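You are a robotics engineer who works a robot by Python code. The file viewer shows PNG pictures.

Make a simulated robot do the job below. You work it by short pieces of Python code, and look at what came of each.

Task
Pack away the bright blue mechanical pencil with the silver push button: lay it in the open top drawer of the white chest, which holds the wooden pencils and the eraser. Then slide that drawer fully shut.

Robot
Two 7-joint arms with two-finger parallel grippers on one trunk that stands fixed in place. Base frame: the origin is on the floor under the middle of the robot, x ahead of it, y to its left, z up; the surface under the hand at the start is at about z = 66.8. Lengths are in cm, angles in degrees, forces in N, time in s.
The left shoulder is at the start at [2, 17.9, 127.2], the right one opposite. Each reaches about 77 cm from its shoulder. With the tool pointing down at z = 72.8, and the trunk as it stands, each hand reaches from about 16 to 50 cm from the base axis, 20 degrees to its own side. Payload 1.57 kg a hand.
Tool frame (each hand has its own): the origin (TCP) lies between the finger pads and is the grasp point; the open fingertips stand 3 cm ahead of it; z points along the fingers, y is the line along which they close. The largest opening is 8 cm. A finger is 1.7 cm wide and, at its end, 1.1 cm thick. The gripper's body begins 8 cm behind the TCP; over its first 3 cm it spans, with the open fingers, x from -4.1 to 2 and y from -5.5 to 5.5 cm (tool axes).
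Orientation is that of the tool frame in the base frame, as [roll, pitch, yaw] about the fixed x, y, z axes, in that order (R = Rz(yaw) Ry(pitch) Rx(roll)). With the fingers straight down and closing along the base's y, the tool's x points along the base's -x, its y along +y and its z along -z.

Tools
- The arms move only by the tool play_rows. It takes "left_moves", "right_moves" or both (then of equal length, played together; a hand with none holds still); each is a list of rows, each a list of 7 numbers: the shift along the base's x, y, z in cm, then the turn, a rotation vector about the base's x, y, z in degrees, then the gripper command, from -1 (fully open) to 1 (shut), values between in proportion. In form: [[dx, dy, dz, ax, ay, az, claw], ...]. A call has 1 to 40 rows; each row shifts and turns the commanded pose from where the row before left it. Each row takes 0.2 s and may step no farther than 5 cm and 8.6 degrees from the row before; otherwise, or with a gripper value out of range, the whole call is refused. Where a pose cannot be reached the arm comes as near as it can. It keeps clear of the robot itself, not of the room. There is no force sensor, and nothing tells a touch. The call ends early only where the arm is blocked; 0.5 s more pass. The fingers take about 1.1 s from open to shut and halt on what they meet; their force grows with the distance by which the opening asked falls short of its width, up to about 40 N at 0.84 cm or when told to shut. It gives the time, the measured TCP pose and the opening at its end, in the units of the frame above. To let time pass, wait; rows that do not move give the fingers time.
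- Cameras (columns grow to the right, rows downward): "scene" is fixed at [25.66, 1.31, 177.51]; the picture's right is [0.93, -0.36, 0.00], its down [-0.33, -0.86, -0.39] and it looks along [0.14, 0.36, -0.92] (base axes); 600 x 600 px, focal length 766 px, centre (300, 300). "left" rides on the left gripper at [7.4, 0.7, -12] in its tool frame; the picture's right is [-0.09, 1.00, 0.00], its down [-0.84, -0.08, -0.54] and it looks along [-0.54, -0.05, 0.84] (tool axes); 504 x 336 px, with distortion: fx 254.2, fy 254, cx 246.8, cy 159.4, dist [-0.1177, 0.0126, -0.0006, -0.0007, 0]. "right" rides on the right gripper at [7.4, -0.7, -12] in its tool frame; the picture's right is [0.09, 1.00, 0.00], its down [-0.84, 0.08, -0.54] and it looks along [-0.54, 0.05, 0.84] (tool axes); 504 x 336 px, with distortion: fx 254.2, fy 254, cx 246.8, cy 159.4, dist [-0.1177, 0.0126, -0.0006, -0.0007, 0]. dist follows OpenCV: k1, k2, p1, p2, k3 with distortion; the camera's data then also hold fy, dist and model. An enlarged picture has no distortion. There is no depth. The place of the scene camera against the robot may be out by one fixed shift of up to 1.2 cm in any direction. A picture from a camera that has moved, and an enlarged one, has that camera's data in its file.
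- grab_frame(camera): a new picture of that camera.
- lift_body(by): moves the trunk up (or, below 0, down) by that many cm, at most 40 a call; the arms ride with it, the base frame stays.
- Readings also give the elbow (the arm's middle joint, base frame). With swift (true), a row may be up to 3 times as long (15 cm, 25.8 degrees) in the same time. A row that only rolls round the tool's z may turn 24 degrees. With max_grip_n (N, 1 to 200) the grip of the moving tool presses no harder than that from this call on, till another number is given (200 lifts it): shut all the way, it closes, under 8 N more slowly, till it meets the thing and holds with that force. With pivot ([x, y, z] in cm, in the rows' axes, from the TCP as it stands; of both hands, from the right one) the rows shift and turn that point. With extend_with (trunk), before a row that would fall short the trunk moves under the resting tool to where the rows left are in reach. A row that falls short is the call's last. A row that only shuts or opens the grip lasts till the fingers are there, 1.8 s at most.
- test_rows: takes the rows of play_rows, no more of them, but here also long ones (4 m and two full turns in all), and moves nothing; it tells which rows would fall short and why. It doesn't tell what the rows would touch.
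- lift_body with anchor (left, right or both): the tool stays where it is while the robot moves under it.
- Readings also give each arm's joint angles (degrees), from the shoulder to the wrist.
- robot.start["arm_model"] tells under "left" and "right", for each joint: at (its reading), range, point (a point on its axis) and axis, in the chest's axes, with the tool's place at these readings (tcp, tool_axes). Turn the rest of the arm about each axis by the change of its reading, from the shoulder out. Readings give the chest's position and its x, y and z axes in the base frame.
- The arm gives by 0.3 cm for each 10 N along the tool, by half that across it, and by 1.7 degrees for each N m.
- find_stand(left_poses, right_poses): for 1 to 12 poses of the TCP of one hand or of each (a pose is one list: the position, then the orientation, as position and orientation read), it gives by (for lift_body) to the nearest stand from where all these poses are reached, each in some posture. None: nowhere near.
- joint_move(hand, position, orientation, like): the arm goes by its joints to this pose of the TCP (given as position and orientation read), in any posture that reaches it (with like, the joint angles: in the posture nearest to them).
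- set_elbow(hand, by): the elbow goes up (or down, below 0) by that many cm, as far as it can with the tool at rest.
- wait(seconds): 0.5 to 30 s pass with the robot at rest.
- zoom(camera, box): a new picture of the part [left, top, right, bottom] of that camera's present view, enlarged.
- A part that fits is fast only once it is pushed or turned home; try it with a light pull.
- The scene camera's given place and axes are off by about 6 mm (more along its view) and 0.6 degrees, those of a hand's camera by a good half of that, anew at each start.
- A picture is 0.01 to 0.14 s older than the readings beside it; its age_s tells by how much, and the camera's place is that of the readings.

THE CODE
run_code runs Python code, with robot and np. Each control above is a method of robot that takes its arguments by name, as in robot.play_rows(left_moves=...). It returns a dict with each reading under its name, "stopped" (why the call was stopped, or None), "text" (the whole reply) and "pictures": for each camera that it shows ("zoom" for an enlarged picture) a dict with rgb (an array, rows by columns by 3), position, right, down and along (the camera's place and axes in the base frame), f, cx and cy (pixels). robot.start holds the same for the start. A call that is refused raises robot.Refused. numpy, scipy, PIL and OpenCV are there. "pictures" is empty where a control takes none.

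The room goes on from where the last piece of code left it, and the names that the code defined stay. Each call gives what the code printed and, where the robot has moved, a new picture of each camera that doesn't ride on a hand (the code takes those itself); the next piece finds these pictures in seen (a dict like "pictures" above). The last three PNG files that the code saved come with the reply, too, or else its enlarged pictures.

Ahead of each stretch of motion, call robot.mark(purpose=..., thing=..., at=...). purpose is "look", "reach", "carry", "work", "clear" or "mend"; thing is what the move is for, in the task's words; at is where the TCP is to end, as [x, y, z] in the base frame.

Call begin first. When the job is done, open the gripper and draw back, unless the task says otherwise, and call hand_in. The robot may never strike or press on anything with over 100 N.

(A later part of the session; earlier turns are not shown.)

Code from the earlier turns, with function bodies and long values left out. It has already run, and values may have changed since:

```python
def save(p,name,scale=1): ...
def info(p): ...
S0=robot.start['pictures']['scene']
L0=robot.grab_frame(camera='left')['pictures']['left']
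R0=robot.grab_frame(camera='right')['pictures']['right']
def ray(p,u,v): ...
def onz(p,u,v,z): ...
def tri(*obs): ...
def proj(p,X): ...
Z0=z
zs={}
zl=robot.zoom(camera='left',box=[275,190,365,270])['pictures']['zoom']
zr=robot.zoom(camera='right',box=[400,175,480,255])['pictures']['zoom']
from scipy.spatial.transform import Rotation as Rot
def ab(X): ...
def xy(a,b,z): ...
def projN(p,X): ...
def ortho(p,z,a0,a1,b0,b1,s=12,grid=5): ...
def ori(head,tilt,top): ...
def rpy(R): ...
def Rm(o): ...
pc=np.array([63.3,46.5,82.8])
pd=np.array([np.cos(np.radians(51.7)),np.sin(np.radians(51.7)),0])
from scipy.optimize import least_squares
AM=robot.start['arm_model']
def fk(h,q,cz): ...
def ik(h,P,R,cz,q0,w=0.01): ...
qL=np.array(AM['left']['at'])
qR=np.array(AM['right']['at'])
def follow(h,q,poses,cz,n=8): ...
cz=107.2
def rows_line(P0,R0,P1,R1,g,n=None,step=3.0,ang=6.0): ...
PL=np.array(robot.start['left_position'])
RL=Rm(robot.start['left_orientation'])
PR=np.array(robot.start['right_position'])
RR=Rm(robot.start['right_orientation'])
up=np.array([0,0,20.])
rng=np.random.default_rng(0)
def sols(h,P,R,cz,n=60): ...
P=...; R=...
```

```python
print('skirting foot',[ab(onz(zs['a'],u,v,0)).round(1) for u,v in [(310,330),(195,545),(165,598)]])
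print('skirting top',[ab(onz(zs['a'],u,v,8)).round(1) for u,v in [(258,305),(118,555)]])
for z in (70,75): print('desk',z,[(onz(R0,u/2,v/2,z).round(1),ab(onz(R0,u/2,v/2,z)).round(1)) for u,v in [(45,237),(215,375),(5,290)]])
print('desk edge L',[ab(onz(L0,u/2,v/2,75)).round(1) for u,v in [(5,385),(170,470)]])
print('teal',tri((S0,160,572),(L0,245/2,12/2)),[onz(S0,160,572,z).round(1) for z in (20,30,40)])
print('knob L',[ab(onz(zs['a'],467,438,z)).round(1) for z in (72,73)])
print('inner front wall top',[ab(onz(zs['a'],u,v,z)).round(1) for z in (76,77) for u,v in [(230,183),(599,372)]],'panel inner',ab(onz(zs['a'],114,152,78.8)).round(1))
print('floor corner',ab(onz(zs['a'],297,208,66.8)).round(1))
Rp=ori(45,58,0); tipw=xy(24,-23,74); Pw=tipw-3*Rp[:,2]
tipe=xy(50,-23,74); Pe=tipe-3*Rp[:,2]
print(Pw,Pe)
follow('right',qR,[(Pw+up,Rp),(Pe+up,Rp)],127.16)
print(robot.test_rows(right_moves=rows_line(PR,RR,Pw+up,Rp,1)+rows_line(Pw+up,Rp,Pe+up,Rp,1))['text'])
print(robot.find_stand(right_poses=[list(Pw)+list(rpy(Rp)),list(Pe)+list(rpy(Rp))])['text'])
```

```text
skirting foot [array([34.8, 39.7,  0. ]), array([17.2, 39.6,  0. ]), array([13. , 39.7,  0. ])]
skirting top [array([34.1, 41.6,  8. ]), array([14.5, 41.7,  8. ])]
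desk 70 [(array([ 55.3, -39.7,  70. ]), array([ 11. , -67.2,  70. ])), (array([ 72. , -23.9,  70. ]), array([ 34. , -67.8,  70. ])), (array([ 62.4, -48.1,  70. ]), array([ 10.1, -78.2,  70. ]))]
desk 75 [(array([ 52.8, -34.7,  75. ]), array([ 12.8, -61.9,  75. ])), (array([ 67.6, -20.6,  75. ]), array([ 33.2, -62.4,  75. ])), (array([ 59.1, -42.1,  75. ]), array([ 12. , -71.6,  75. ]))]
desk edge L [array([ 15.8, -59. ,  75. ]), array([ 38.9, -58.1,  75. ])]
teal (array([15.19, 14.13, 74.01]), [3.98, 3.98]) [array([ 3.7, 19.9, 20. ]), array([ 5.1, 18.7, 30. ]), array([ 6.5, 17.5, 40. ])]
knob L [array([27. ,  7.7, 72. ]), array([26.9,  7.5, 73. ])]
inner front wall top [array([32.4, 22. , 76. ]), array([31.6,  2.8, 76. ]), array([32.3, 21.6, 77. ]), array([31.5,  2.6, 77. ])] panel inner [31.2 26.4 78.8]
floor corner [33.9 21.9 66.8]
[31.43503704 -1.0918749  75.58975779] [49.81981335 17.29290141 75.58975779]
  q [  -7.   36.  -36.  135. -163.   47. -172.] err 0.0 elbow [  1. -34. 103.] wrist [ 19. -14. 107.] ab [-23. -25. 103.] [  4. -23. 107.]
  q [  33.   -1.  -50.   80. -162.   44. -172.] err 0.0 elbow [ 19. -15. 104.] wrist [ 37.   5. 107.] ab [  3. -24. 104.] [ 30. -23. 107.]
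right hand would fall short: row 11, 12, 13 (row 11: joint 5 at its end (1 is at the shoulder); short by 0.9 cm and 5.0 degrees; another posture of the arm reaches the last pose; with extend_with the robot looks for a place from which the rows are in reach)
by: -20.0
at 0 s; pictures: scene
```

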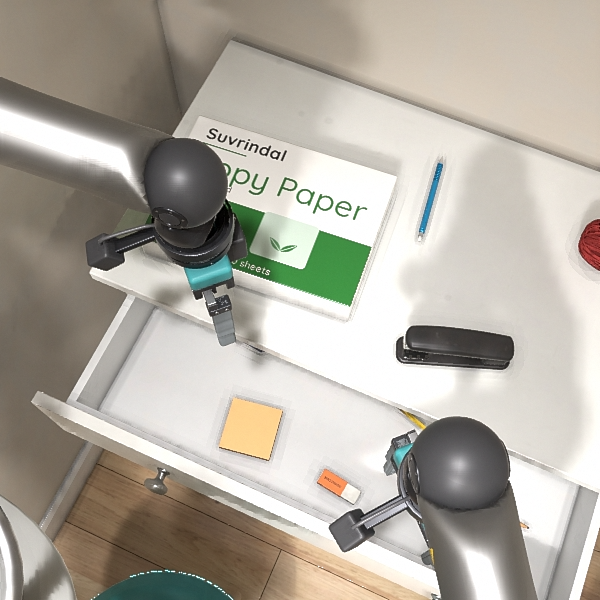

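```python
for hd,t,b in [(45,40,-23),(45,45,-23),(45,45,-18),(45,40,-15),(30,45,-22),(20,45,-22),(45,35,-22)]:
    Rp=ori(hd,t,0); Pw=xy(24.5,b,74)-3*Rp[:,2]; Pe=xy(50,b,74)-3*Rp[:,2]
    print(hd,t,b)
    follow('right',qR,[(Pw+up,Rp),(Pe+up,Rp)],127.16)
    print('    ',robot.test_rows(right_moves=rows_line(PR,RR,Pw+up,Rp,1)+rows_line(Pw+up,Rp,Pe+up,Rp,1))['text'])
```

```text
45 40 -23
  q [  70.   44. -107.  135. -159.   58. -115.] err 0.0 elbow [ 23. -36. 119.] wrist [ 23. -10. 112.] ab [ -9. -42. 119.] [  9. -23. 112.]
  q [  76.    1. -100.   71. -126.   42. -139.] err 0.0 elbow [ 30. -16. 120.] wrist [ 41.   8. 112.] ab [ 10. -32. 120.] [ 35. -23. 112.]
     every row is in reach
45 45 -23
  q [  48.   48.  -87.  136. -164.   58. -128.] err 0.0 elbow [ 18. -38. 113.] wrist [ 22. -11. 111.] ab [-14. -39. 113.] [  8. -23. 111.]
  q [  63.    4.  -84.   75. -141.   47. -144.] err 0.0 elbow [ 28. -17. 114.] wrist [ 40.   7. 111.] ab [  8. -32. 114.] [ 33. -23. 111.]
     every row is in reach
45 45 -18
  q [  15.   33.  -56.  138. -164.   73. -155.] err 1.32 elbow [ 10. -32. 103.] wrist [ 19.  -8. 112.] ab [-15. -30. 103.] [  8. -19. 112.]
  q [  41.   -7.  -58.   77. -161.   61. -162.] err 0.0 elbow [ 22. -12. 107.] wrist [ 36.  11. 111.] ab [  7. -24. 107.] [ 33. -18. 111.]
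     right hand would fall short: row 11 (row 11: joint 5 at its end (1 is at the shoulder); short by 1.2 cm and 5.0 degrees; another posture of the arm reaches the last pose; with extend_with the robot looks for a place from which the rows are in reach)
45 40 -15
  q [  72.   26. -114.  139. -164.   73.  -99.] err 0.3 elbow [ 28. -29. 118.] wrist [ 17.  -4. 113.] ab [ -1. -40. 118.] [  9. -15. 113.]
  q [  76.   -7. -103.   74. -134.   47. -124.] err 0.0 elbow [ 30. -12. 120.] wrist [ 35.  14. 112.] ab [ 13. -29. 120.] [ 35. -15. 112.]
     every row is in reach
30 45 -22
  q [  99.   12. -138.  137. -164.   73.  -57.] err 2.13 elbow [ 31. -22. 130.] wrist [ 19.  -5. 112.] ab [  6. -37. 130.] [ 10. -17. 112.]
  q [  94.  -13. -131.   75. -136.   37.  -81.] err 0.0 elbow [ 30.  -9. 127.] wrist [ 36.  11. 111.] ab [ 15. -28. 127.] [ 34. -18. 111.]
     right hand would fall short: row 9 (row 9: joint 5 at its end (1 is at the shoulder); short by 1.0 cm and 5.0 degrees; another posture of the arm reaches the last pose; with extend_with the robot looks for a place from which the rows are in reach)
20 45 -22
  q [  96.    7. -139.  137. -164.   82.  -46.] err 0.0 elbow [ 31. -19. 128.] wrist [ 17.  -4. 111.] ab [  8. -36. 128.] [  9. -15. 111.]
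  q [  91.  -16. -128.   72. -133.   47.  -78.] err 0.0 elbow [ 29.  -8. 126.] wrist [ 35.  14. 111.] ab [ 15. -26. 126.] [ 35. -15. 111.]
     every row is in reach
45 35 -22
  q [  73.   40. -106.  134. -150.   63. -116.] err 0.0 elbow [ 25. -34. 119.] wrist [ 23.  -8. 114.] ab [ -7. -42. 119.] [ 11. -22. 114.]
  q [  76.   -3.  -98.   66. -120.   48. -145.] err 0.0 elbow [ 30. -14. 120.] wrist [ 41.  10. 114.] ab [ 11. -31. 120.] [ 36. -22. 114.]
     every row is in reach
at 0 s; pictures: scene
```

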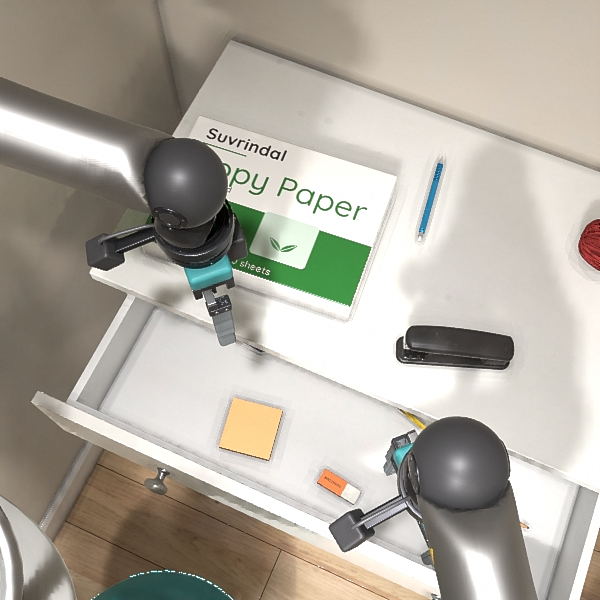

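```python
def ease(n):
    s=np.linspace(0,1,n+1); return 0.5*(s+ (3*s**2-2*s**3)) if n>2 else s
def rows_ease(P0,R0,P1,R1,g0,g1=None,n=None,step=3.0,ang=6.0):
    if g1 is None:g1=g0
    rv=np.degrees(Rot.from_matrix(R1@R0.T).as_rotvec()); d=np.array(P1)-np.array(P0)
    if n is None: n=int(max(1,np.ceil(np.linalg.norm(d)/step),np.ceil(np.linalg.norm(rv)/ang)))
    s=ease(n); return [list(d*(s[i+1]-s[i]))+list(rv*(s[i+1]-s[i]))+[float(g0+(g1-g0)*(i+1)/n)] for i in range(n)]
def show(r): print({k:v for k,v in r.items() if k not in('pictures','text','chest axes')})
Rp=ori(45,42,0); Pw=xy(24.5,-25,74.5)-3*Rp[:,2]; Pe=xy(50,-25,74.5)-3*Rp[:,2]
rows=rows_ease(PR,RR,Pw+up,Rp,-1,1)
t=robot.test_rows(right_moves=rows+rows_line(Pw+up,Rp,Pe+up,Rp,1))['text']; print(t)
assert 'every row' in t
robot.mark(purpose='reach',thing='top drawer front',at=list(Pw+up))
r=robot.play_rows(right_moves=rows); show(r)
Rg=ori(51.7,40,1); Pg=pc-2.3*pd-Rg[:,2]*2.7+[0,0,.3]
pre=Pg-Rg[:,2]*6+[0,0,4]
robot.mark(purpose='reach',thing='blue mechanical pencil',at=list(pre+up))
r=robot.joint_move(hand='left',position=list(pre+up),orientation=list(rpy(Rg)),like=[96,46,-96,68,56,-80,-103]); show(r)
L1=robot.grab_frame(camera='left')['pictures']['left']; save(L1,'L1.png',2)
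R1=robot.grab_frame(camera='right')['pictures']['right']; save(R1,'R1.png',2)
```

```text
every row is in reach
{'stopped': None, 't': 2.7, 'left_position': [28.38, 33.28, 105.54], 'left_orientation': [-180.0, -0.1, -179.9], 'left_finger_gap': 7.98, 'left_joint angles': [-6.8, 99.5, 0.0, 126.0, 93.7, -78.9, 36.2], 'left_elbow': [5.49, 46.63, 131.6], 'right_position': [33.44, -1.81, 96.7], 'right_orientation': [-179.4, 41.9, -134.7], 'right_finger_gap': 0.0, 'right_joint angles': [70.0, 48.1, -106.0, 134.6, -159.2, 53.6, -117.4], 'right_elbow': [21.77, -37.6, 119.03], "right joints allow a turn about the tool's z of": [360.0, -70.0], 'trunk travel left (down, up)': [-32.5, 24.5], 'chest position': [0.03, 0.05, 127.16]}
{'stopped': None, 't': 6.7, 'left_position': [58.45, 40.25, 113.86], 'left_orientation': [179.8, -40.0, 51.9], 'left_finger_gap': 7.98, 'left_joint angles': [92.6, 46.6, -90.5, 68.5, 52.5, -81.1, -103.7], 'left_elbow': [24.08, 37.18, 128.63], 'right_position': [33.48, -1.83, 96.65], 'right_orientation': [-179.5, 41.9, -134.8], 'right_finger_gap': 0.0, 'right_joint angles': [69.2, 47.8, -106.4, 133.7, -160.4, 53.1, -117.0], 'right_elbow': [21.95, -37.59, 119.14], 'trunk travel left (down, up)': [-32.5, 24.5], 'chest position': [-0.0, 0.07, 127.73]}
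at 7 s; pictures: scene, L1.png, R1.png
```

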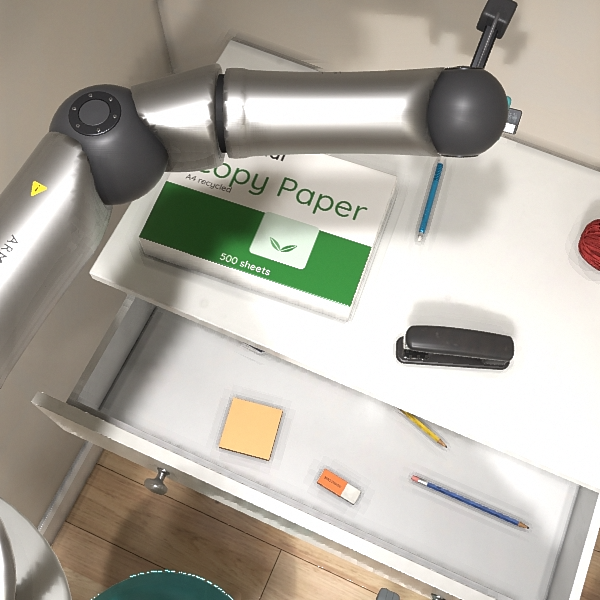

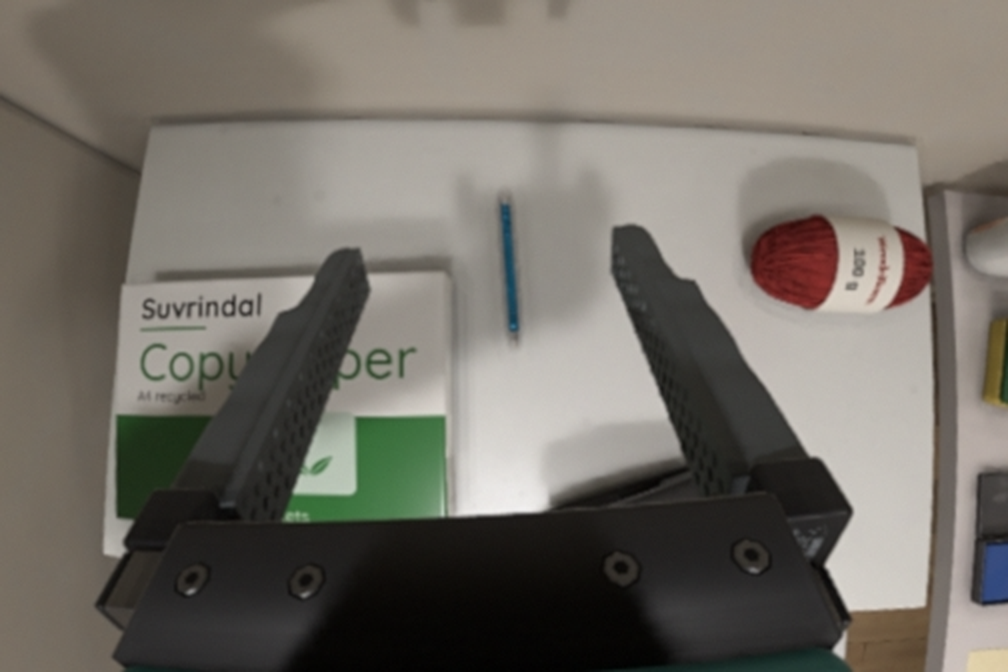

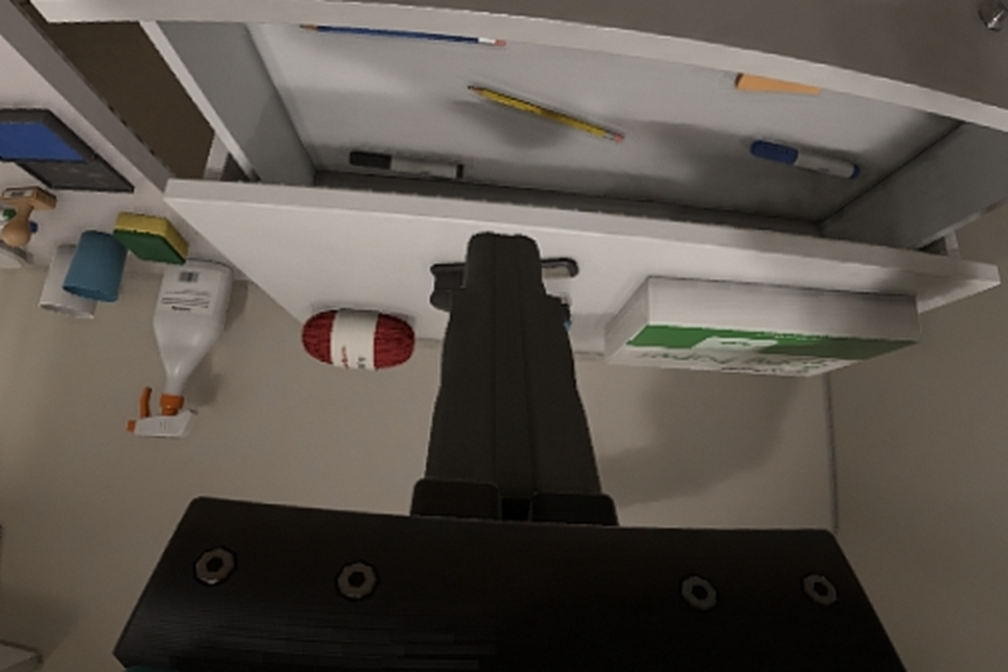

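```python
zl1=robot.zoom(camera='left',box=[205,85,305,185])['pictures']['zoom']; save(zl1,'zl1.png',2)
zr1a=robot.zoom(camera='right',box=[60,40,180,120])['pictures']['zoom']; save(zr1a,'zr1a.png',2)
zr1b=robot.zoom(camera='right',box=[414,90,504,160])['pictures']['zoom']
S1=seen['scene']
robot.mark(purpose='reach',thing='blue mechanical pencil',at=list(pre))
r=robot.lift_body(by=-20); show(r)
L2=robot.grab_frame(camera='left')['pictures']['left']; save(L2,'L2.png',2)
R2=robot.grab_frame(camera='right')['pictures']['right']
```

```text
{'stopped': None, 't': 9.9, 'left_position': [58.45, 40.3, 93.87], 'left_orientation': [179.7, -40.0, 52.0], 'left_finger_gap': 7.98, 'left_joint angles': [92.7, 46.6, -90.5, 68.4, 52.6, -81.1, -103.8], 'left_elbow': [23.94, 37.14, 109.01], 'right_position': [33.57, -1.8, 76.71], 'right_orientation': [-179.5, 41.9, -134.8], 'right_finger_gap': 0.0, 'right_joint angles': [69.2, 47.8, -106.3, 133.7, -160.4, 53.1, -117.1], 'right_elbow': [22.01, -37.58, 99.41], 'trunk travel left (down, up)': [-13.1, 43.9], 'chest position': [-0.04, 0.08, 108.06]}
at 10 s; pictures: scene, zl1.png, zr1a.png, L2.png
```

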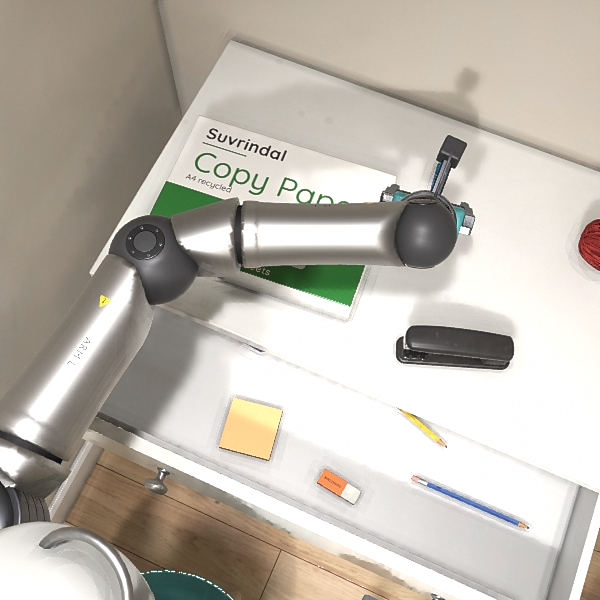

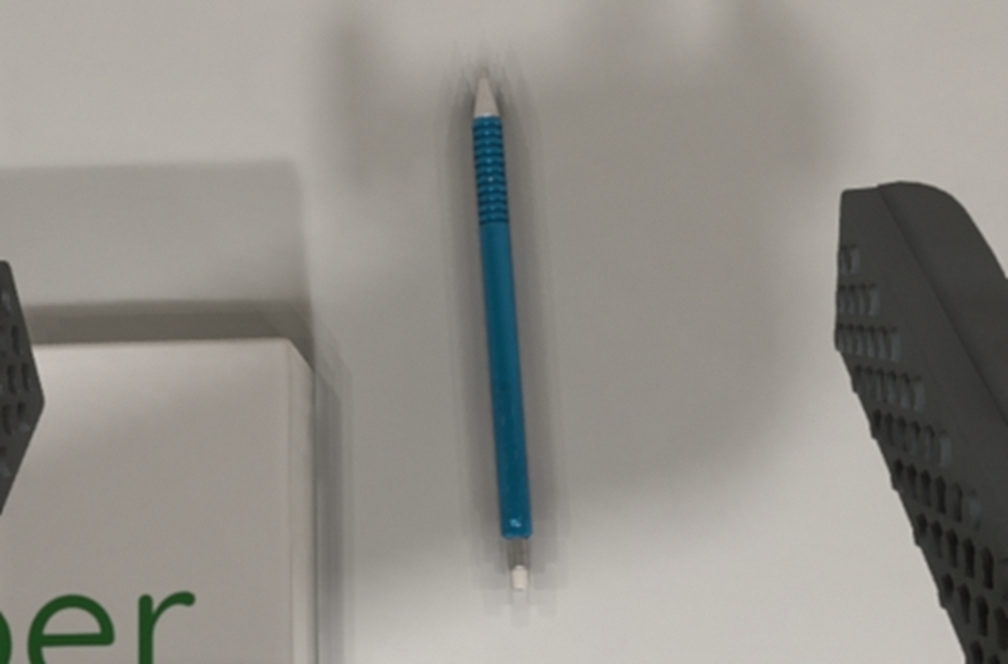

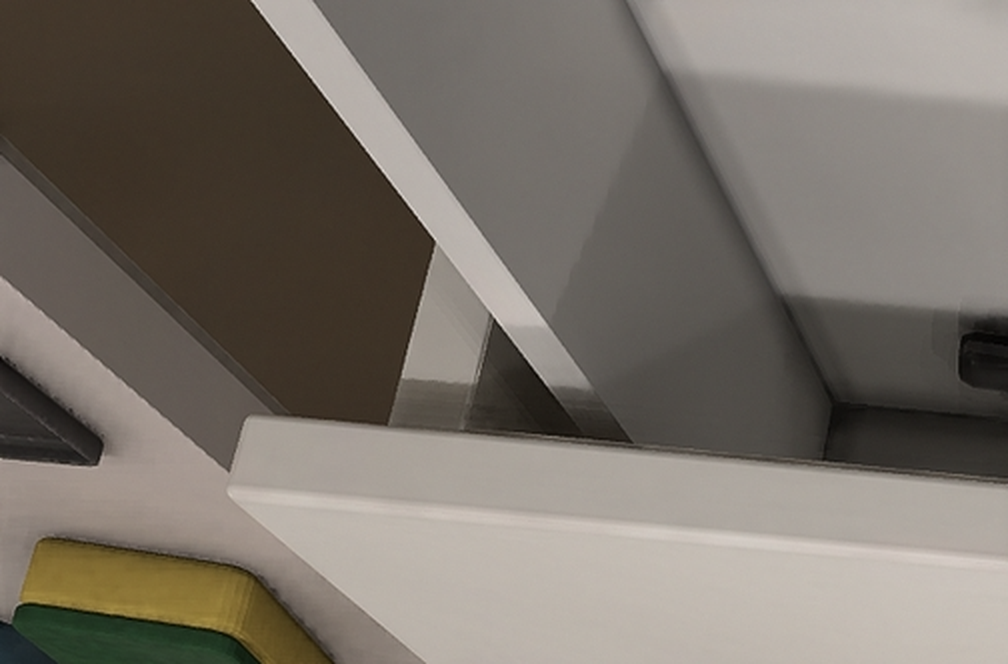

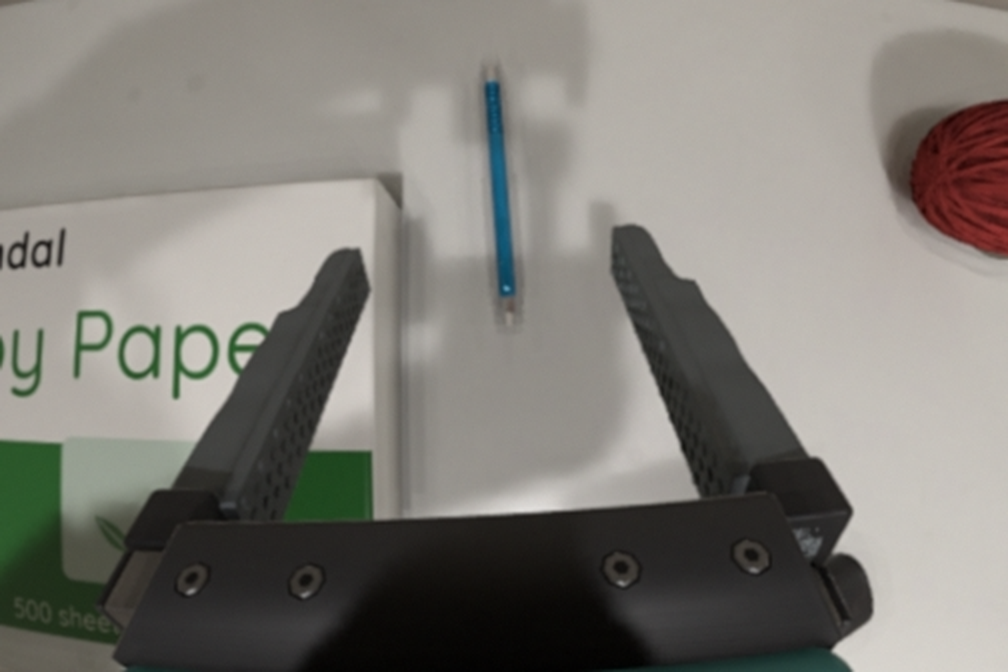

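```python
st2=r
zl2=robot.zoom(camera='left',box=[170,20,330,175])['pictures']['zoom']; save(zl2,'zl2.png',2)
zf=robot.zoom(camera='left',box=[160,100,335,170])['pictures']['zoom']; save(zf,'zf.png',2)
save(R2,'R2.png',2)
P=np.array(r['left_position']);R=Rm(r['left_orientation'])
for sy in(-1,1):
    for x in(-.85,0,.85):
        print(sy,x,(2*proj(zf,P+R@[x,sy*3.99,3])).round(0))
```

```text
-1 -0.85 [190. 411.]
-1 0 [175. 349.]
-1 0.85 [159. 283.]
1 -0.85 [856. 359.]
1 0 [859. 294.]
1 0.85 [862. 225.]
at 10 s; pictures: zl2.png, zf.png, R2.png
```

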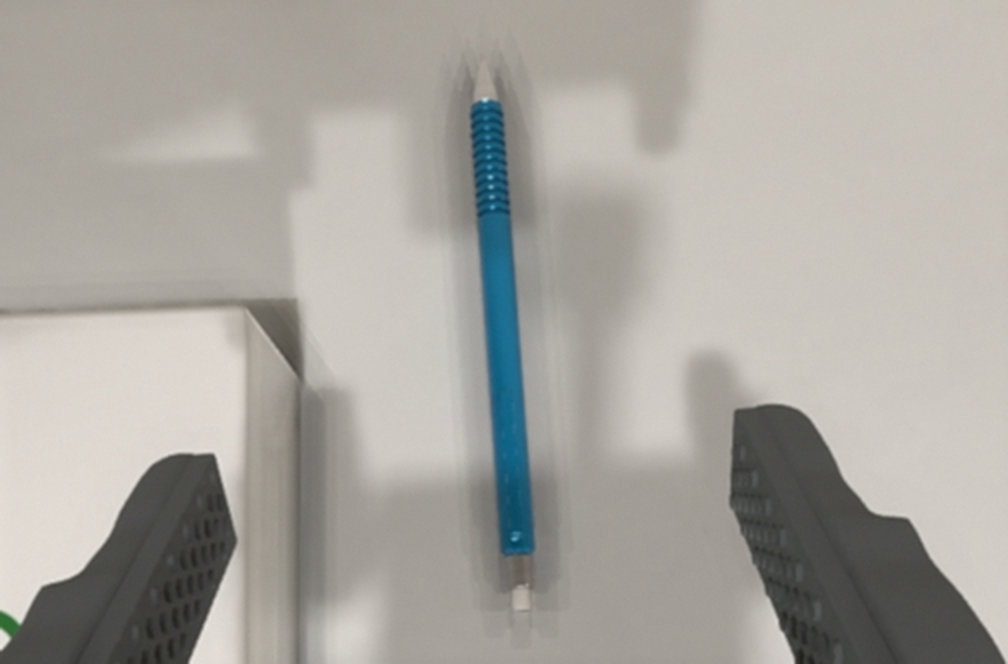

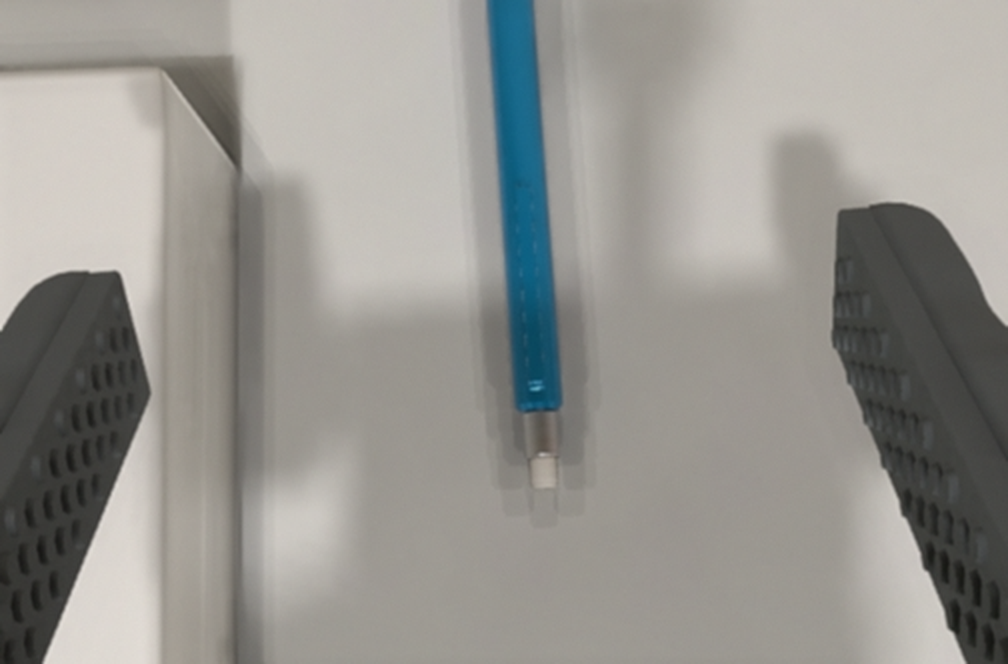

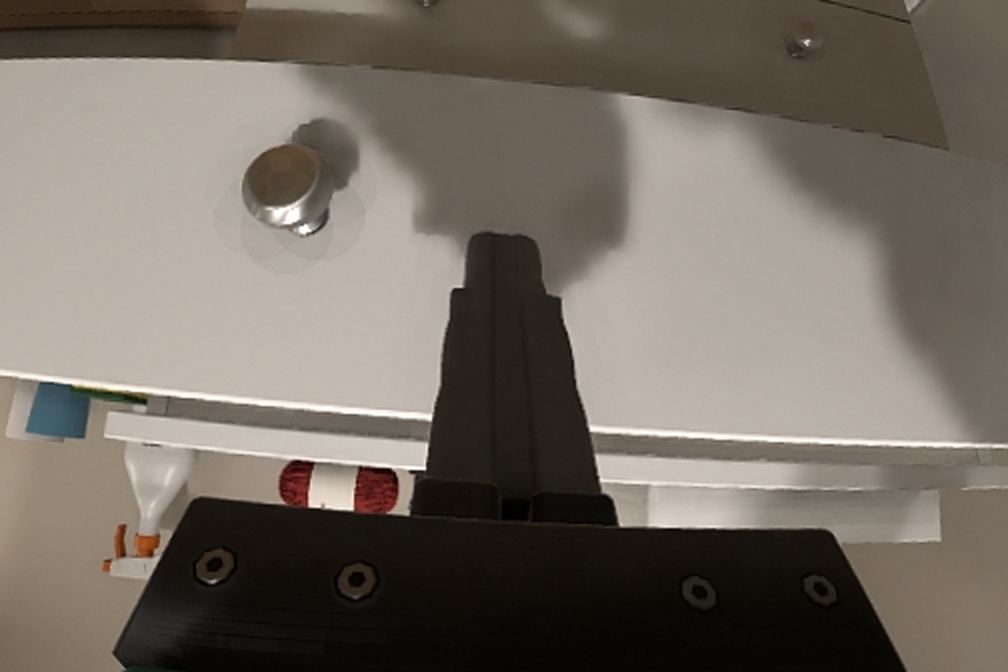

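```python
def corr(p,e):
    # e: shift (3) and rotation (3, deg) in the camera's own axes
    M=np.column_stack([p['right'],p['down'],p['along']]); U,_,V=np.linalg.svd(M); M=U@V
    M2=M@Rot.from_rotvec(np.radians(e[3:6])).as_matrix()
    q=dict(p); q['position']=np.array(p['position'])+M@e[:3]; q['right'],q['down'],q['along']=M2.T; return q
obs={ # name: [(cam,pic,u,v,sigma_px)]
 'gf':[('S',Z0,352,119,3),('R',zr,286,231,2.5),('L',zl,339,209,2.5),('L',zl1,243,58.7,1),('L',zl2,243,50.3,1)],
 'gr':[('S',Z0,330,203,3),('R',zr,264,210,2.5),('L',zl,301,192,2.5),('L',zl1,247,111.5,1),('L',zl2,247,107.5,1)],
 'br':[('S',Z0,258,459,3),('R',zr,189,119,2.5),('L',zl,174,130,2.5),('L',zl1,258.5,268,1),('L',zl2,259,276.3,1)],
 'be':[('S',Z0,246,503,3),('R',zr,176,103,2.5),('L',zl,152,118,2.5),('L',zl1,259.5,294,1),('L',zl2,260.5,304.3,1)],
 'pg':[('S',S0,372,247,1),('R',R0,927/2,367/2,1),('L',L0,598/2,413/2,1),('L',L1,445/2,417/2,1),('L',L2,372/2,451/2,1)],
 'pc':[('S',Z0,135,181,3),('R',zr,423,182,2),('L',zl1,145,170,1.5),('L',zl2,123,154.5,1.5)],
 'er':[('S',S0,339,486,1),('L',L0,327/2,199/2,1),('R',R0,603/2,82/2,1)],
 'sb':[('S',S0,284,409,1),('L',L0,446/2,153/2,1),('R',R0,758/2,61/2,1)],
}
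P2=np.array(st2['left_position']);Rr2=Rm(st2['left_orientation'])
tips=[([.85,-3.99,3],119,272),([-.85,-3.99,3],150,393),([.85,3.99,3],838,210),([-.85,3.99,3],833,340)]
def BA(obs,tipobs):
    names=list(obs); X0=np.array([tri(*[(o[1],o[2],o[3]) for o in obs[n]])[0] for n in names])
    def f(x):
        E={'S':x[0:6],'L':x[6:12],'R':x[12:18]};X=x[18:].reshape(-1,3);res=[]
        res+=list(E['S']/[.5,.5,.7,.4,.4,.4]);res+=list(E['L']/[.25,.25,.3,.25,.25,.25]);res+=list(E['R']/[.25,.25,.3,.25,.25,.25])
        for n,Xi in zip(names,X):
            for c,p,u,v,s in obs[n]: res+=list((proj(corr(p,E[c]),Xi)-[u,v])/s)
        for c,p,Xw,u,v,s in tipobs: res+=list((proj(corr(p,E[c]),Xw)-[u,v])/s)
        return np.array(res)
    s=least_squares(f,np.r_[np.zeros(18),X0.ravel()]); C=np.linalg.inv(s.jac.T@s.jac); sd=np.sqrt(np.diag(C))
    print('cost',2*s.cost,len(s.fun));print(s.x[:18].reshape(3,6).round(2))
    for i,n in enumerate(names): print(n,s.x[18+3*i:21+3*i].round(2),sd[18+3*i:21+3*i].round(2))
    return {'S':s.x[0:6],'L':s.x[6:12],'R':s.x[12:18]},dict(zip(names,s.x[18:].reshape(-1,3)))
tipobs=[('L',zf,P2+Rr2@t,u/2,v/2,2) for t,u,v in tips]
E,X=BA(obs,tipobs)
d=X['gf']-X['br'];print(np.degrees(np.arctan2(d[1],d[0])),np.linalg.norm(d))
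c=corr(zl2,E['L']); print('dia',np.linalg.norm(onz(c,484/2,350/2,X['br'][2])-onz(c,519/2,347/2,X['br'][2])),np.linalg.norm(onz(c,473/2,150/2,X['br'][2])-onz(c,506/2,148/2,X['br'][2])))
```

```text
cost 42.22759140414395 96
[[ 0.04  0.24 -0.79 -0.13  0.17  0.06]
 [ 0.37  0.07  0.36 -0.19 -0.14  0.23]
 [ 0.06 -0.07  0.55  0.1  -0.23 -0.04]]
gf [67.6  51.23 82.18] [0.1  0.12 0.21]
gr [65.62 48.73 82.42] [0.09 0.1  0.21]
br [60.18 41.89 82.27] [0.06 0.06 0.18]
be [59.28 40.81 82.2 ] [0.06 0.05 0.18]
pg [51.36 40.27 86.83] [0.07 0.07 0.16]
pc [59.08 49.09 86.65] [0.06 0.1  0.19]
er [37.53 15.46 66.71] [0.16 0.15 0.53]
sb [34.02 28.69 67.32] [0.14 0.16 0.5 ]
51.52628373018244 11.93141573951028
dia 0.8874549123812923 0.8568645534178568
at 10 s; pictures: none, as the robot has not moved
```

```python
hd=51.5; pd=np.array([np.cos(np.radians(hd)),np.sin(np.radians(hd)),0])
Rg=ori(hd,40,1)
pcen=X['be']+pd*7.4; pcen[2]=82.35
tipg=pcen-1.7*pd+[0,0,0.25]; Pg=tipg-3*Rg[:,2]
near=Pg-Rg[:,2]*1.5+[0,0,1.0]
print(pcen,Pg,near)
g3=1-2*3.0/8
rows=rows_ease(P2,Rr2,near,Rg,-1,g3,n=6)
for i,rw in enumerate(rows): rw[6]=max(-1,min(g3,-1+(g3+1)*(i+1)/3))
t=robot.test_rows(left_moves=rows+rows_line(near,Rg,Pg-[0,0,.5],Rg,g3))['text'];print(t)
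assert 'every row' in t
robot.mark(purpose='reach',thing='blue mechanical pencil',at=list(Pg))
r=robot.play_rows(left_moves=rows); show(r); st3=r
L3=robot.grab_frame(camera='left')['pictures']['left']; save(L3,'L3.png',2)
zl3=robot.zoom(camera='left',box=[150,0,350,210])['pictures']['zoom']; save(zl3,'zl3.png',2)
zf3=robot.zoom(camera='left',box=[195,95,300,165])['pictures']['zoom']; save(zf3,'zf3.png',2)
```

```text
[63.89127901 46.60402857 82.35      ] [61.63257004 43.76444222 84.89813333] [61.032353   43.00986598 87.04719999]
every row is in reach
{'stopped': None, 't': 11.5, 'left_position': [61.01, 43.17, 87.04], 'left_orientation': [-179.9, -39.8, 51.3], 'left_finger_gap': 2.97, 'left_joint angles': [84.9, 40.9, -90.4, 51.6, 51.8, -68.4, -108.7], 'left_elbow': [25.7, 34.87, 105.63], 'right_position': [33.57, -1.78, 76.68], 'right_orientation': [-179.5, 41.9, -134.8], 'right_finger_gap': 0.0, 'right_joint angles': [69.1, 47.7, -106.3, 133.7, -160.4, 53.2, -117.1], 'right_elbow': [21.85, -37.69, 99.32], "left joints allow a turn about the tool's z of": [70.0, -320.0], 'trunk travel left (down, up)': [-13.1, 43.9], 'chest position': [-0.04, 0.08, 108.05]}
at 12 s; pictures: scene, L3.png, zl3.png, zf3.png
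```

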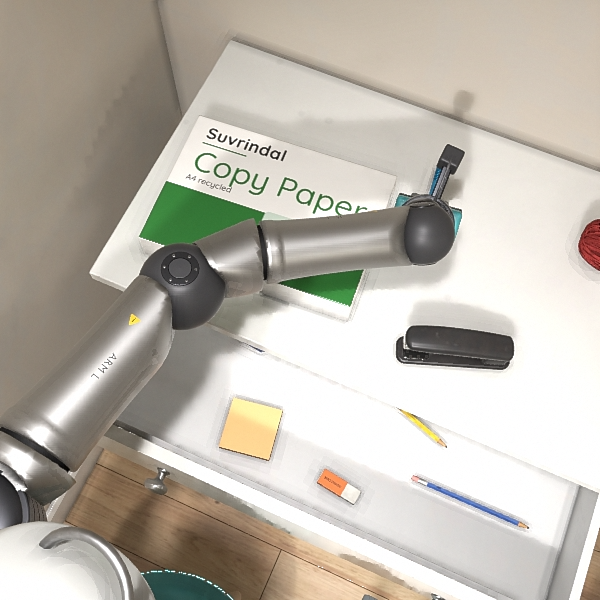

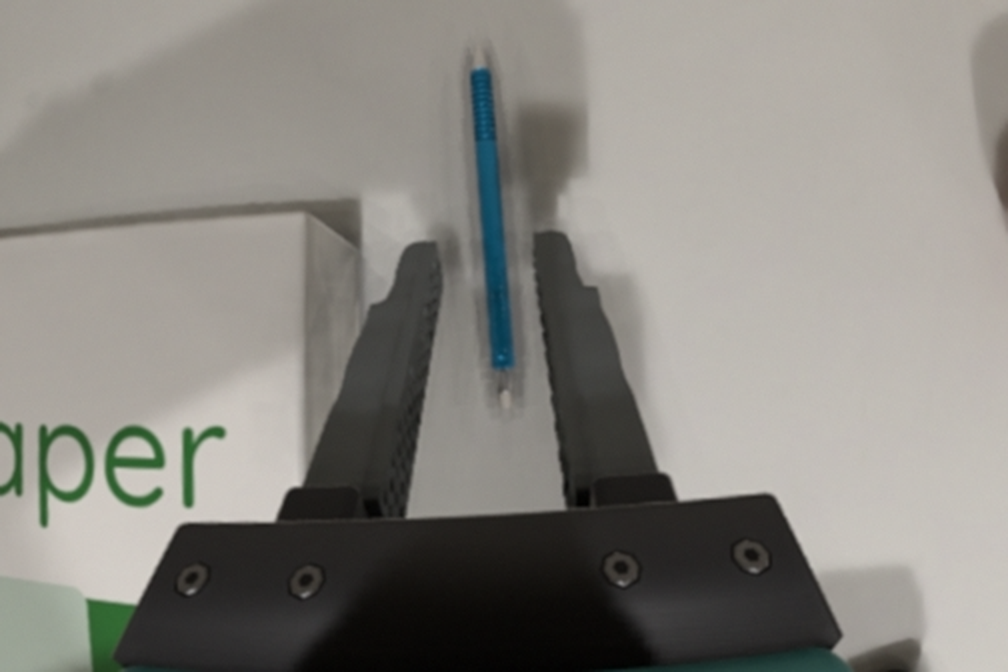

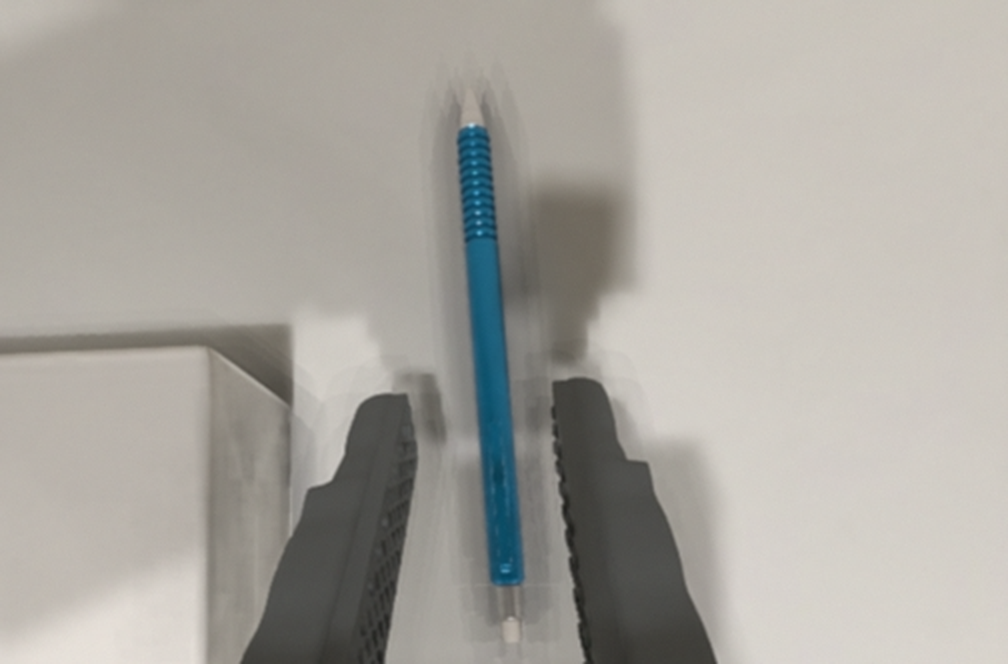

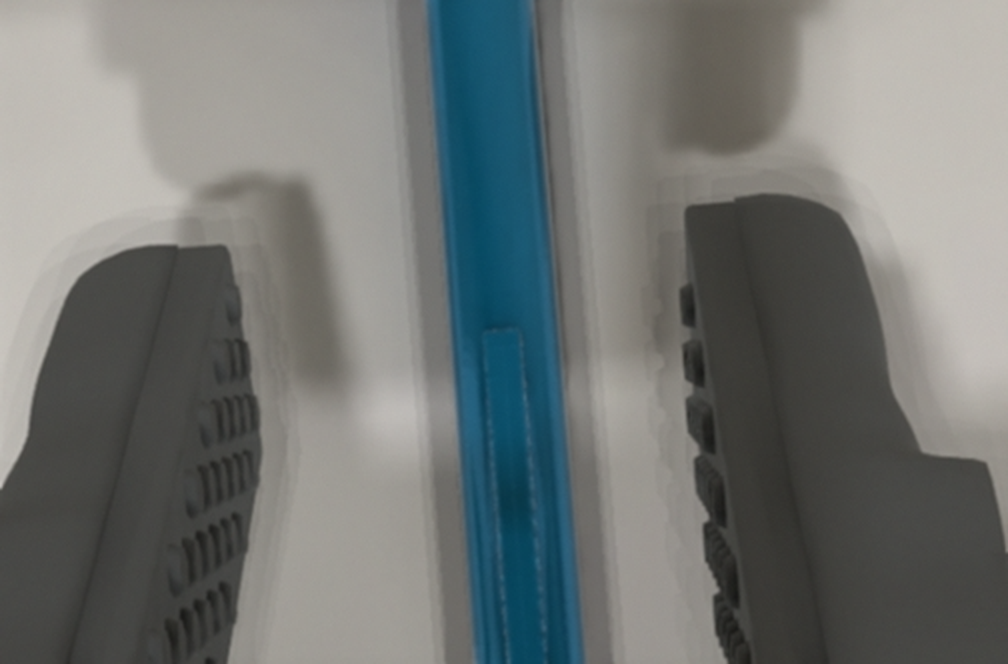

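```python
P3=np.array(st3['left_position']);Rr3=Rm(st3['left_orientation'])
for n,(u,v) in dict(gf=(473,126),gr=(481,240),br=(508,584),be=(512,641),pc=(208,347)).items():
    obs[n]=[o for o in obs[n] if o[1] is not zl3]+[('L',zl3,u/2,v/2,1)]
obs['pl']=[('L',zl1,313/2,370/2,1.5),('L',zl2,300/2,378/2,1.5),('L',zl3,291/2,405/2,1.5)]
T=[(zf,P2,Rr2,7.98,.85,-1,119,272),(zf,P2,Rr2,7.98,-.85,-1,150,393),(zf,P2,Rr2,7.98,.85,1,838,210),(zf,P2,Rr2,7.98,-.85,1,833,340),
   (zf3,P3,Rr3,2.97,.85,-1,226,246),(zf3,P3,Rr3,2.97,.85,1,687,207)]
def BA2(obs,use=None):
    names=[n for n in obs if use is None or n in use]; X0=np.array([tri(*[(o[1],o[2],o[3]) for o in obs[n]])[0] for n in names])
    pics=[];
    for n in names:
        for o in obs[n]:
            if o[0]=='L' and not any(np.allclose(o[1]['position'],q) for q in pics): pics.append(np.array(o[1]['position']))
    idx=lambda p:[i for i,q in enumerate(pics) if np.allclose(p['position'],q)][0]
    k=21+6*len(pics)
    def f(x):
        E={'S':x[0:6],'L':x[6:12],'R':x[12:18]};dl,dz,dx=x[18:21];N=x[21:k].reshape(-1,6);X=x[k:].reshape(-1,3);res=[]
        res+=list(E['S']/[.4,.4,.7,.4,.4,.4]);res+=list(E['L']/[.22,.22,.3,.22,.22,.22]);res+=list(E['R']/[.22,.22,.3,.22,.22,.22]);res+=[(dl-.08)/.1,dz/.06,dx/.08]
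        res+=list((N/[.04,.04,.04,.08,.08,.08]).ravel())
        for n,Xi in zip(names,X):
            for c,p,u,v,s in obs[n]: res+=list((proj(corr(p,E[c]+(N[idx(p)] if c=='L' else 0)),Xi)-[u,v])/s)
        for p,P,R,g,xx,sy,u,v in T: res+=list((proj(corr(p,E['L']),P+R@[xx+np.sign(xx)*dx,sy*(g/2+dl),3+dz])-[u/2,v/2])/1.5)
        return np.array(res)
    s=least_squares(f,np.r_[np.zeros(k),X0.ravel()]); sd=np.sqrt(np.diag(np.linalg.inv(s.jac.T@s.jac)))
    print('cost',2*s.cost,len(s.fun)-len(s.x));print(s.x[:18].reshape(3,6).round(2),s.x[18:21].round(2))
    for i,n in enumerate(names): print(n,s.x[k+3*i:k+3+3*i].round(2),sd[k+3*i:k+3+3*i].round(2))
    return {'S':s.x[0:6],'L':s.x[6:12],'R':s.x[12:18]},dict(zip(names,s.x[k:].reshape(-1,3)))
E,X=BA2(obs)
for n in('gf','gr','br','be'): print(n,(Rr3.T@(X[n]-P3)).round(2))
c=corr(zf3,E['L']); print('dia',np.linalg.norm(onz(c,441/2,200/2,X['br'][2])-onz(c,551/2,190/2,X['br'][2])), 'lat',Rr3.T@(onz(c,496/2,195/2,X['br'][2])-P3))
```

```text
cost 107.19021614424348 71
[[ 0.03  0.16 -0.94 -0.15  0.18  0.06]
 [ 0.32 -0.    0.05 -0.38 -0.09  0.14]
 [ 0.02 -0.01  0.38  0.05 -0.15  0.02]] [ 0.09  0.02 -0.11]
gf [67.5  51.1  82.58] [0.09 0.11 0.2 ]
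gr [65.51 48.6  82.8 ] [0.08 0.09 0.2 ]
br [60.1  41.78 82.65] [0.06 0.06 0.18]
be [59.22 40.71 82.55] [0.05 0.06 0.17]
pg [51.3  40.19 87.13] [0.07 0.08 0.18]
pc [59.02 48.98 86.99] [0.05 0.09 0.17]
er [37.47 15.4  67.26] [0.16 0.15 0.54]
sb [33.99 28.59 67.8 ] [0.14 0.16 0.5 ]
pl [59.1  49.22 81.71] [0.07 0.2  0.52]
gf [5.01 0.12 9.98]
gr [2.7  0.14 7.77]
br [-4.08  0.16  2.32]
be [-5.21  0.14  1.5 ]
dia 0.8735138881194965 lat [-0.1963207   0.23292342  5.55437257]
at 12 s; pictures: none, as the robot has not moved
```

```python
from scipy.ndimage import map_coordinates
def blue(p):
    im=np.asarray(p['rgb']).astype(float); return (im[...,2]-im[...,0])
def prof(p,z):
    # rectify on the plane at height z, around the pencil
    c=corr(p,E['L']); s=np.arange(-9,9,.02); l=np.arange(-1,1,.02)
    o=(X['gf']+X['br'])/2; o=np.array([o[0],o[1],z]); pl=np.array([-pd[1],pd[0],0])
    G=o+s[:,None,None]*pd+l[None,:,None]*pl
    u,v=projN(c,G); return s,l,map_coordinates(blue(p),[v-.5,u-.5],order=1)
for z in (82.2,82.5,82.8):
    print('z',z)
    for p in (zl1,zl2,zl3):
        s,l,B=prof(p,z); th=(np.median(B[400:500,45:55])+np.median(B[400:500,:8]))/2
        m=B>th; w=m.sum(1)*.02
        cen=[(l*m[i]).sum()/m[i].sum() for i in (250,450,650)]
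        def cross(frac):
            ii=np.where(w>frac*np.median(w[400:500]))[0]; return s[ii[0]],s[ii[-1]]
        a=cross(.75);b=cross(.3)
        print('  w',w[380:560].mean().round(3),'cen',np.round(cen,2),'ends',np.round(a,2),round(a[1]-a[0],2),np.round(b,2),round(b[1]-b[0],2))
```

```text
z 82.2
  w 0.8 cen [0.05 0.05 0.05] ends [-5.86  6.  ] 11.86 [-5.88  6.06] 11.94
  w 0.79 cen [0.01 0.01 0.02] ends [-5.82  6.1 ] 11.92 [-5.84  6.24] 12.08
  w 0.797 cen [-0.06 -0.05 -0.05] ends [-6.    5.98] 11.98 [-6.02  6.1 ] 12.12
z 82.5
  w 0.799 cen [0.04 0.05 0.05] ends [-5.9   5.88] 11.78 [-5.92  5.96] 11.88
  w 0.773 cen [0. 0. 0.] ends [-5.86  5.94] 11.8 [-5.88  6.04] 11.92
  w 0.781 cen [-0.08 -0.06 -0.07] ends [-6.   5.8] 11.8 [-6.04  5.92] 11.96
z 82.8
  w 0.782 cen [0.04 0.04 0.05] ends [-5.92  5.78] 11.7 [-5.94  5.86] 11.8
  w 0.768 cen [0. 0. 0.] ends [-5.92  5.74] 11.66 [-5.94  5.86] 11.8
  w 0.767 cen [-0.09 -0.08 -0.07] ends [-6.   5.6] 11.6 [-6.04  5.7 ] 11.74
at 12 s; pictures: none, as the robot has not moved
```

```python
c=corr(zl3,E['L']); A_=onz(c,473/2,130/2,82.45); B_=onz(c,507.5/2,580/2,82.45)
pd=(A_-B_)/np.linalg.norm(A_-B_); hd=np.degrees(np.arctan2(pd[1],pd[0])); pcen=(A_+B_)/2; print(hd,pcen)
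Rg=ori(hd,40,1); tipg=pcen-1.8*pd; tipg[2]=82.66; Pg=tipg-3*Rg[:,2]; print(Pg,Pg-P3)
g2=1-2*2.4/8
rows=rows_ease(P3,Rr3,Pg,Rg,g3,g2,n=4)
r=robot.play_rows(left_moves=rows); show(r); st4=r
zf4=robot.zoom(camera='left',box=[195,95,300,165])['pictures']['zoom']; save(zf4,'zf4.png',2)
L4=robot.grab_frame(camera='left')['pictures']['left']; save(L4,'L4.png',2)
```

```text
51.47469961048371 [63.82920044 46.36703196 82.45      ]
[61.50695178 43.45020996 84.95813333] [ 0.49695178  0.28020996 -2.08186667]
{'stopped': None, 't': 13.0, 'left_position': [61.55, 43.34, 84.93], 'left_orientation': [-179.7, -40.2, 51.1], 'left_finger_gap': 2.42, 'left_joint angles': [82.4, 38.5, -90.5, 47.0, 51.0, -65.1, -108.9], 'left_elbow': [26.48, 33.94, 104.52], 'right_position': [33.56, -1.79, 76.67], 'right_orientation': [-179.5, 41.9, -134.8], 'right_finger_gap': 0.0, 'right_joint angles': [69.1, 47.7, -106.3, 133.7, -160.4, 53.2, -117.1], 'right_elbow': [21.85, -37.69, 99.32], "left joints allow a turn about the tool's z of": [60.0, -300.0], 'trunk travel left (down, up)': [-13.1, 43.9], 'chest position': [-0.04, 0.08, 108.05]}
at 13 s; pictures: scene, zf4.png, L4.png
```

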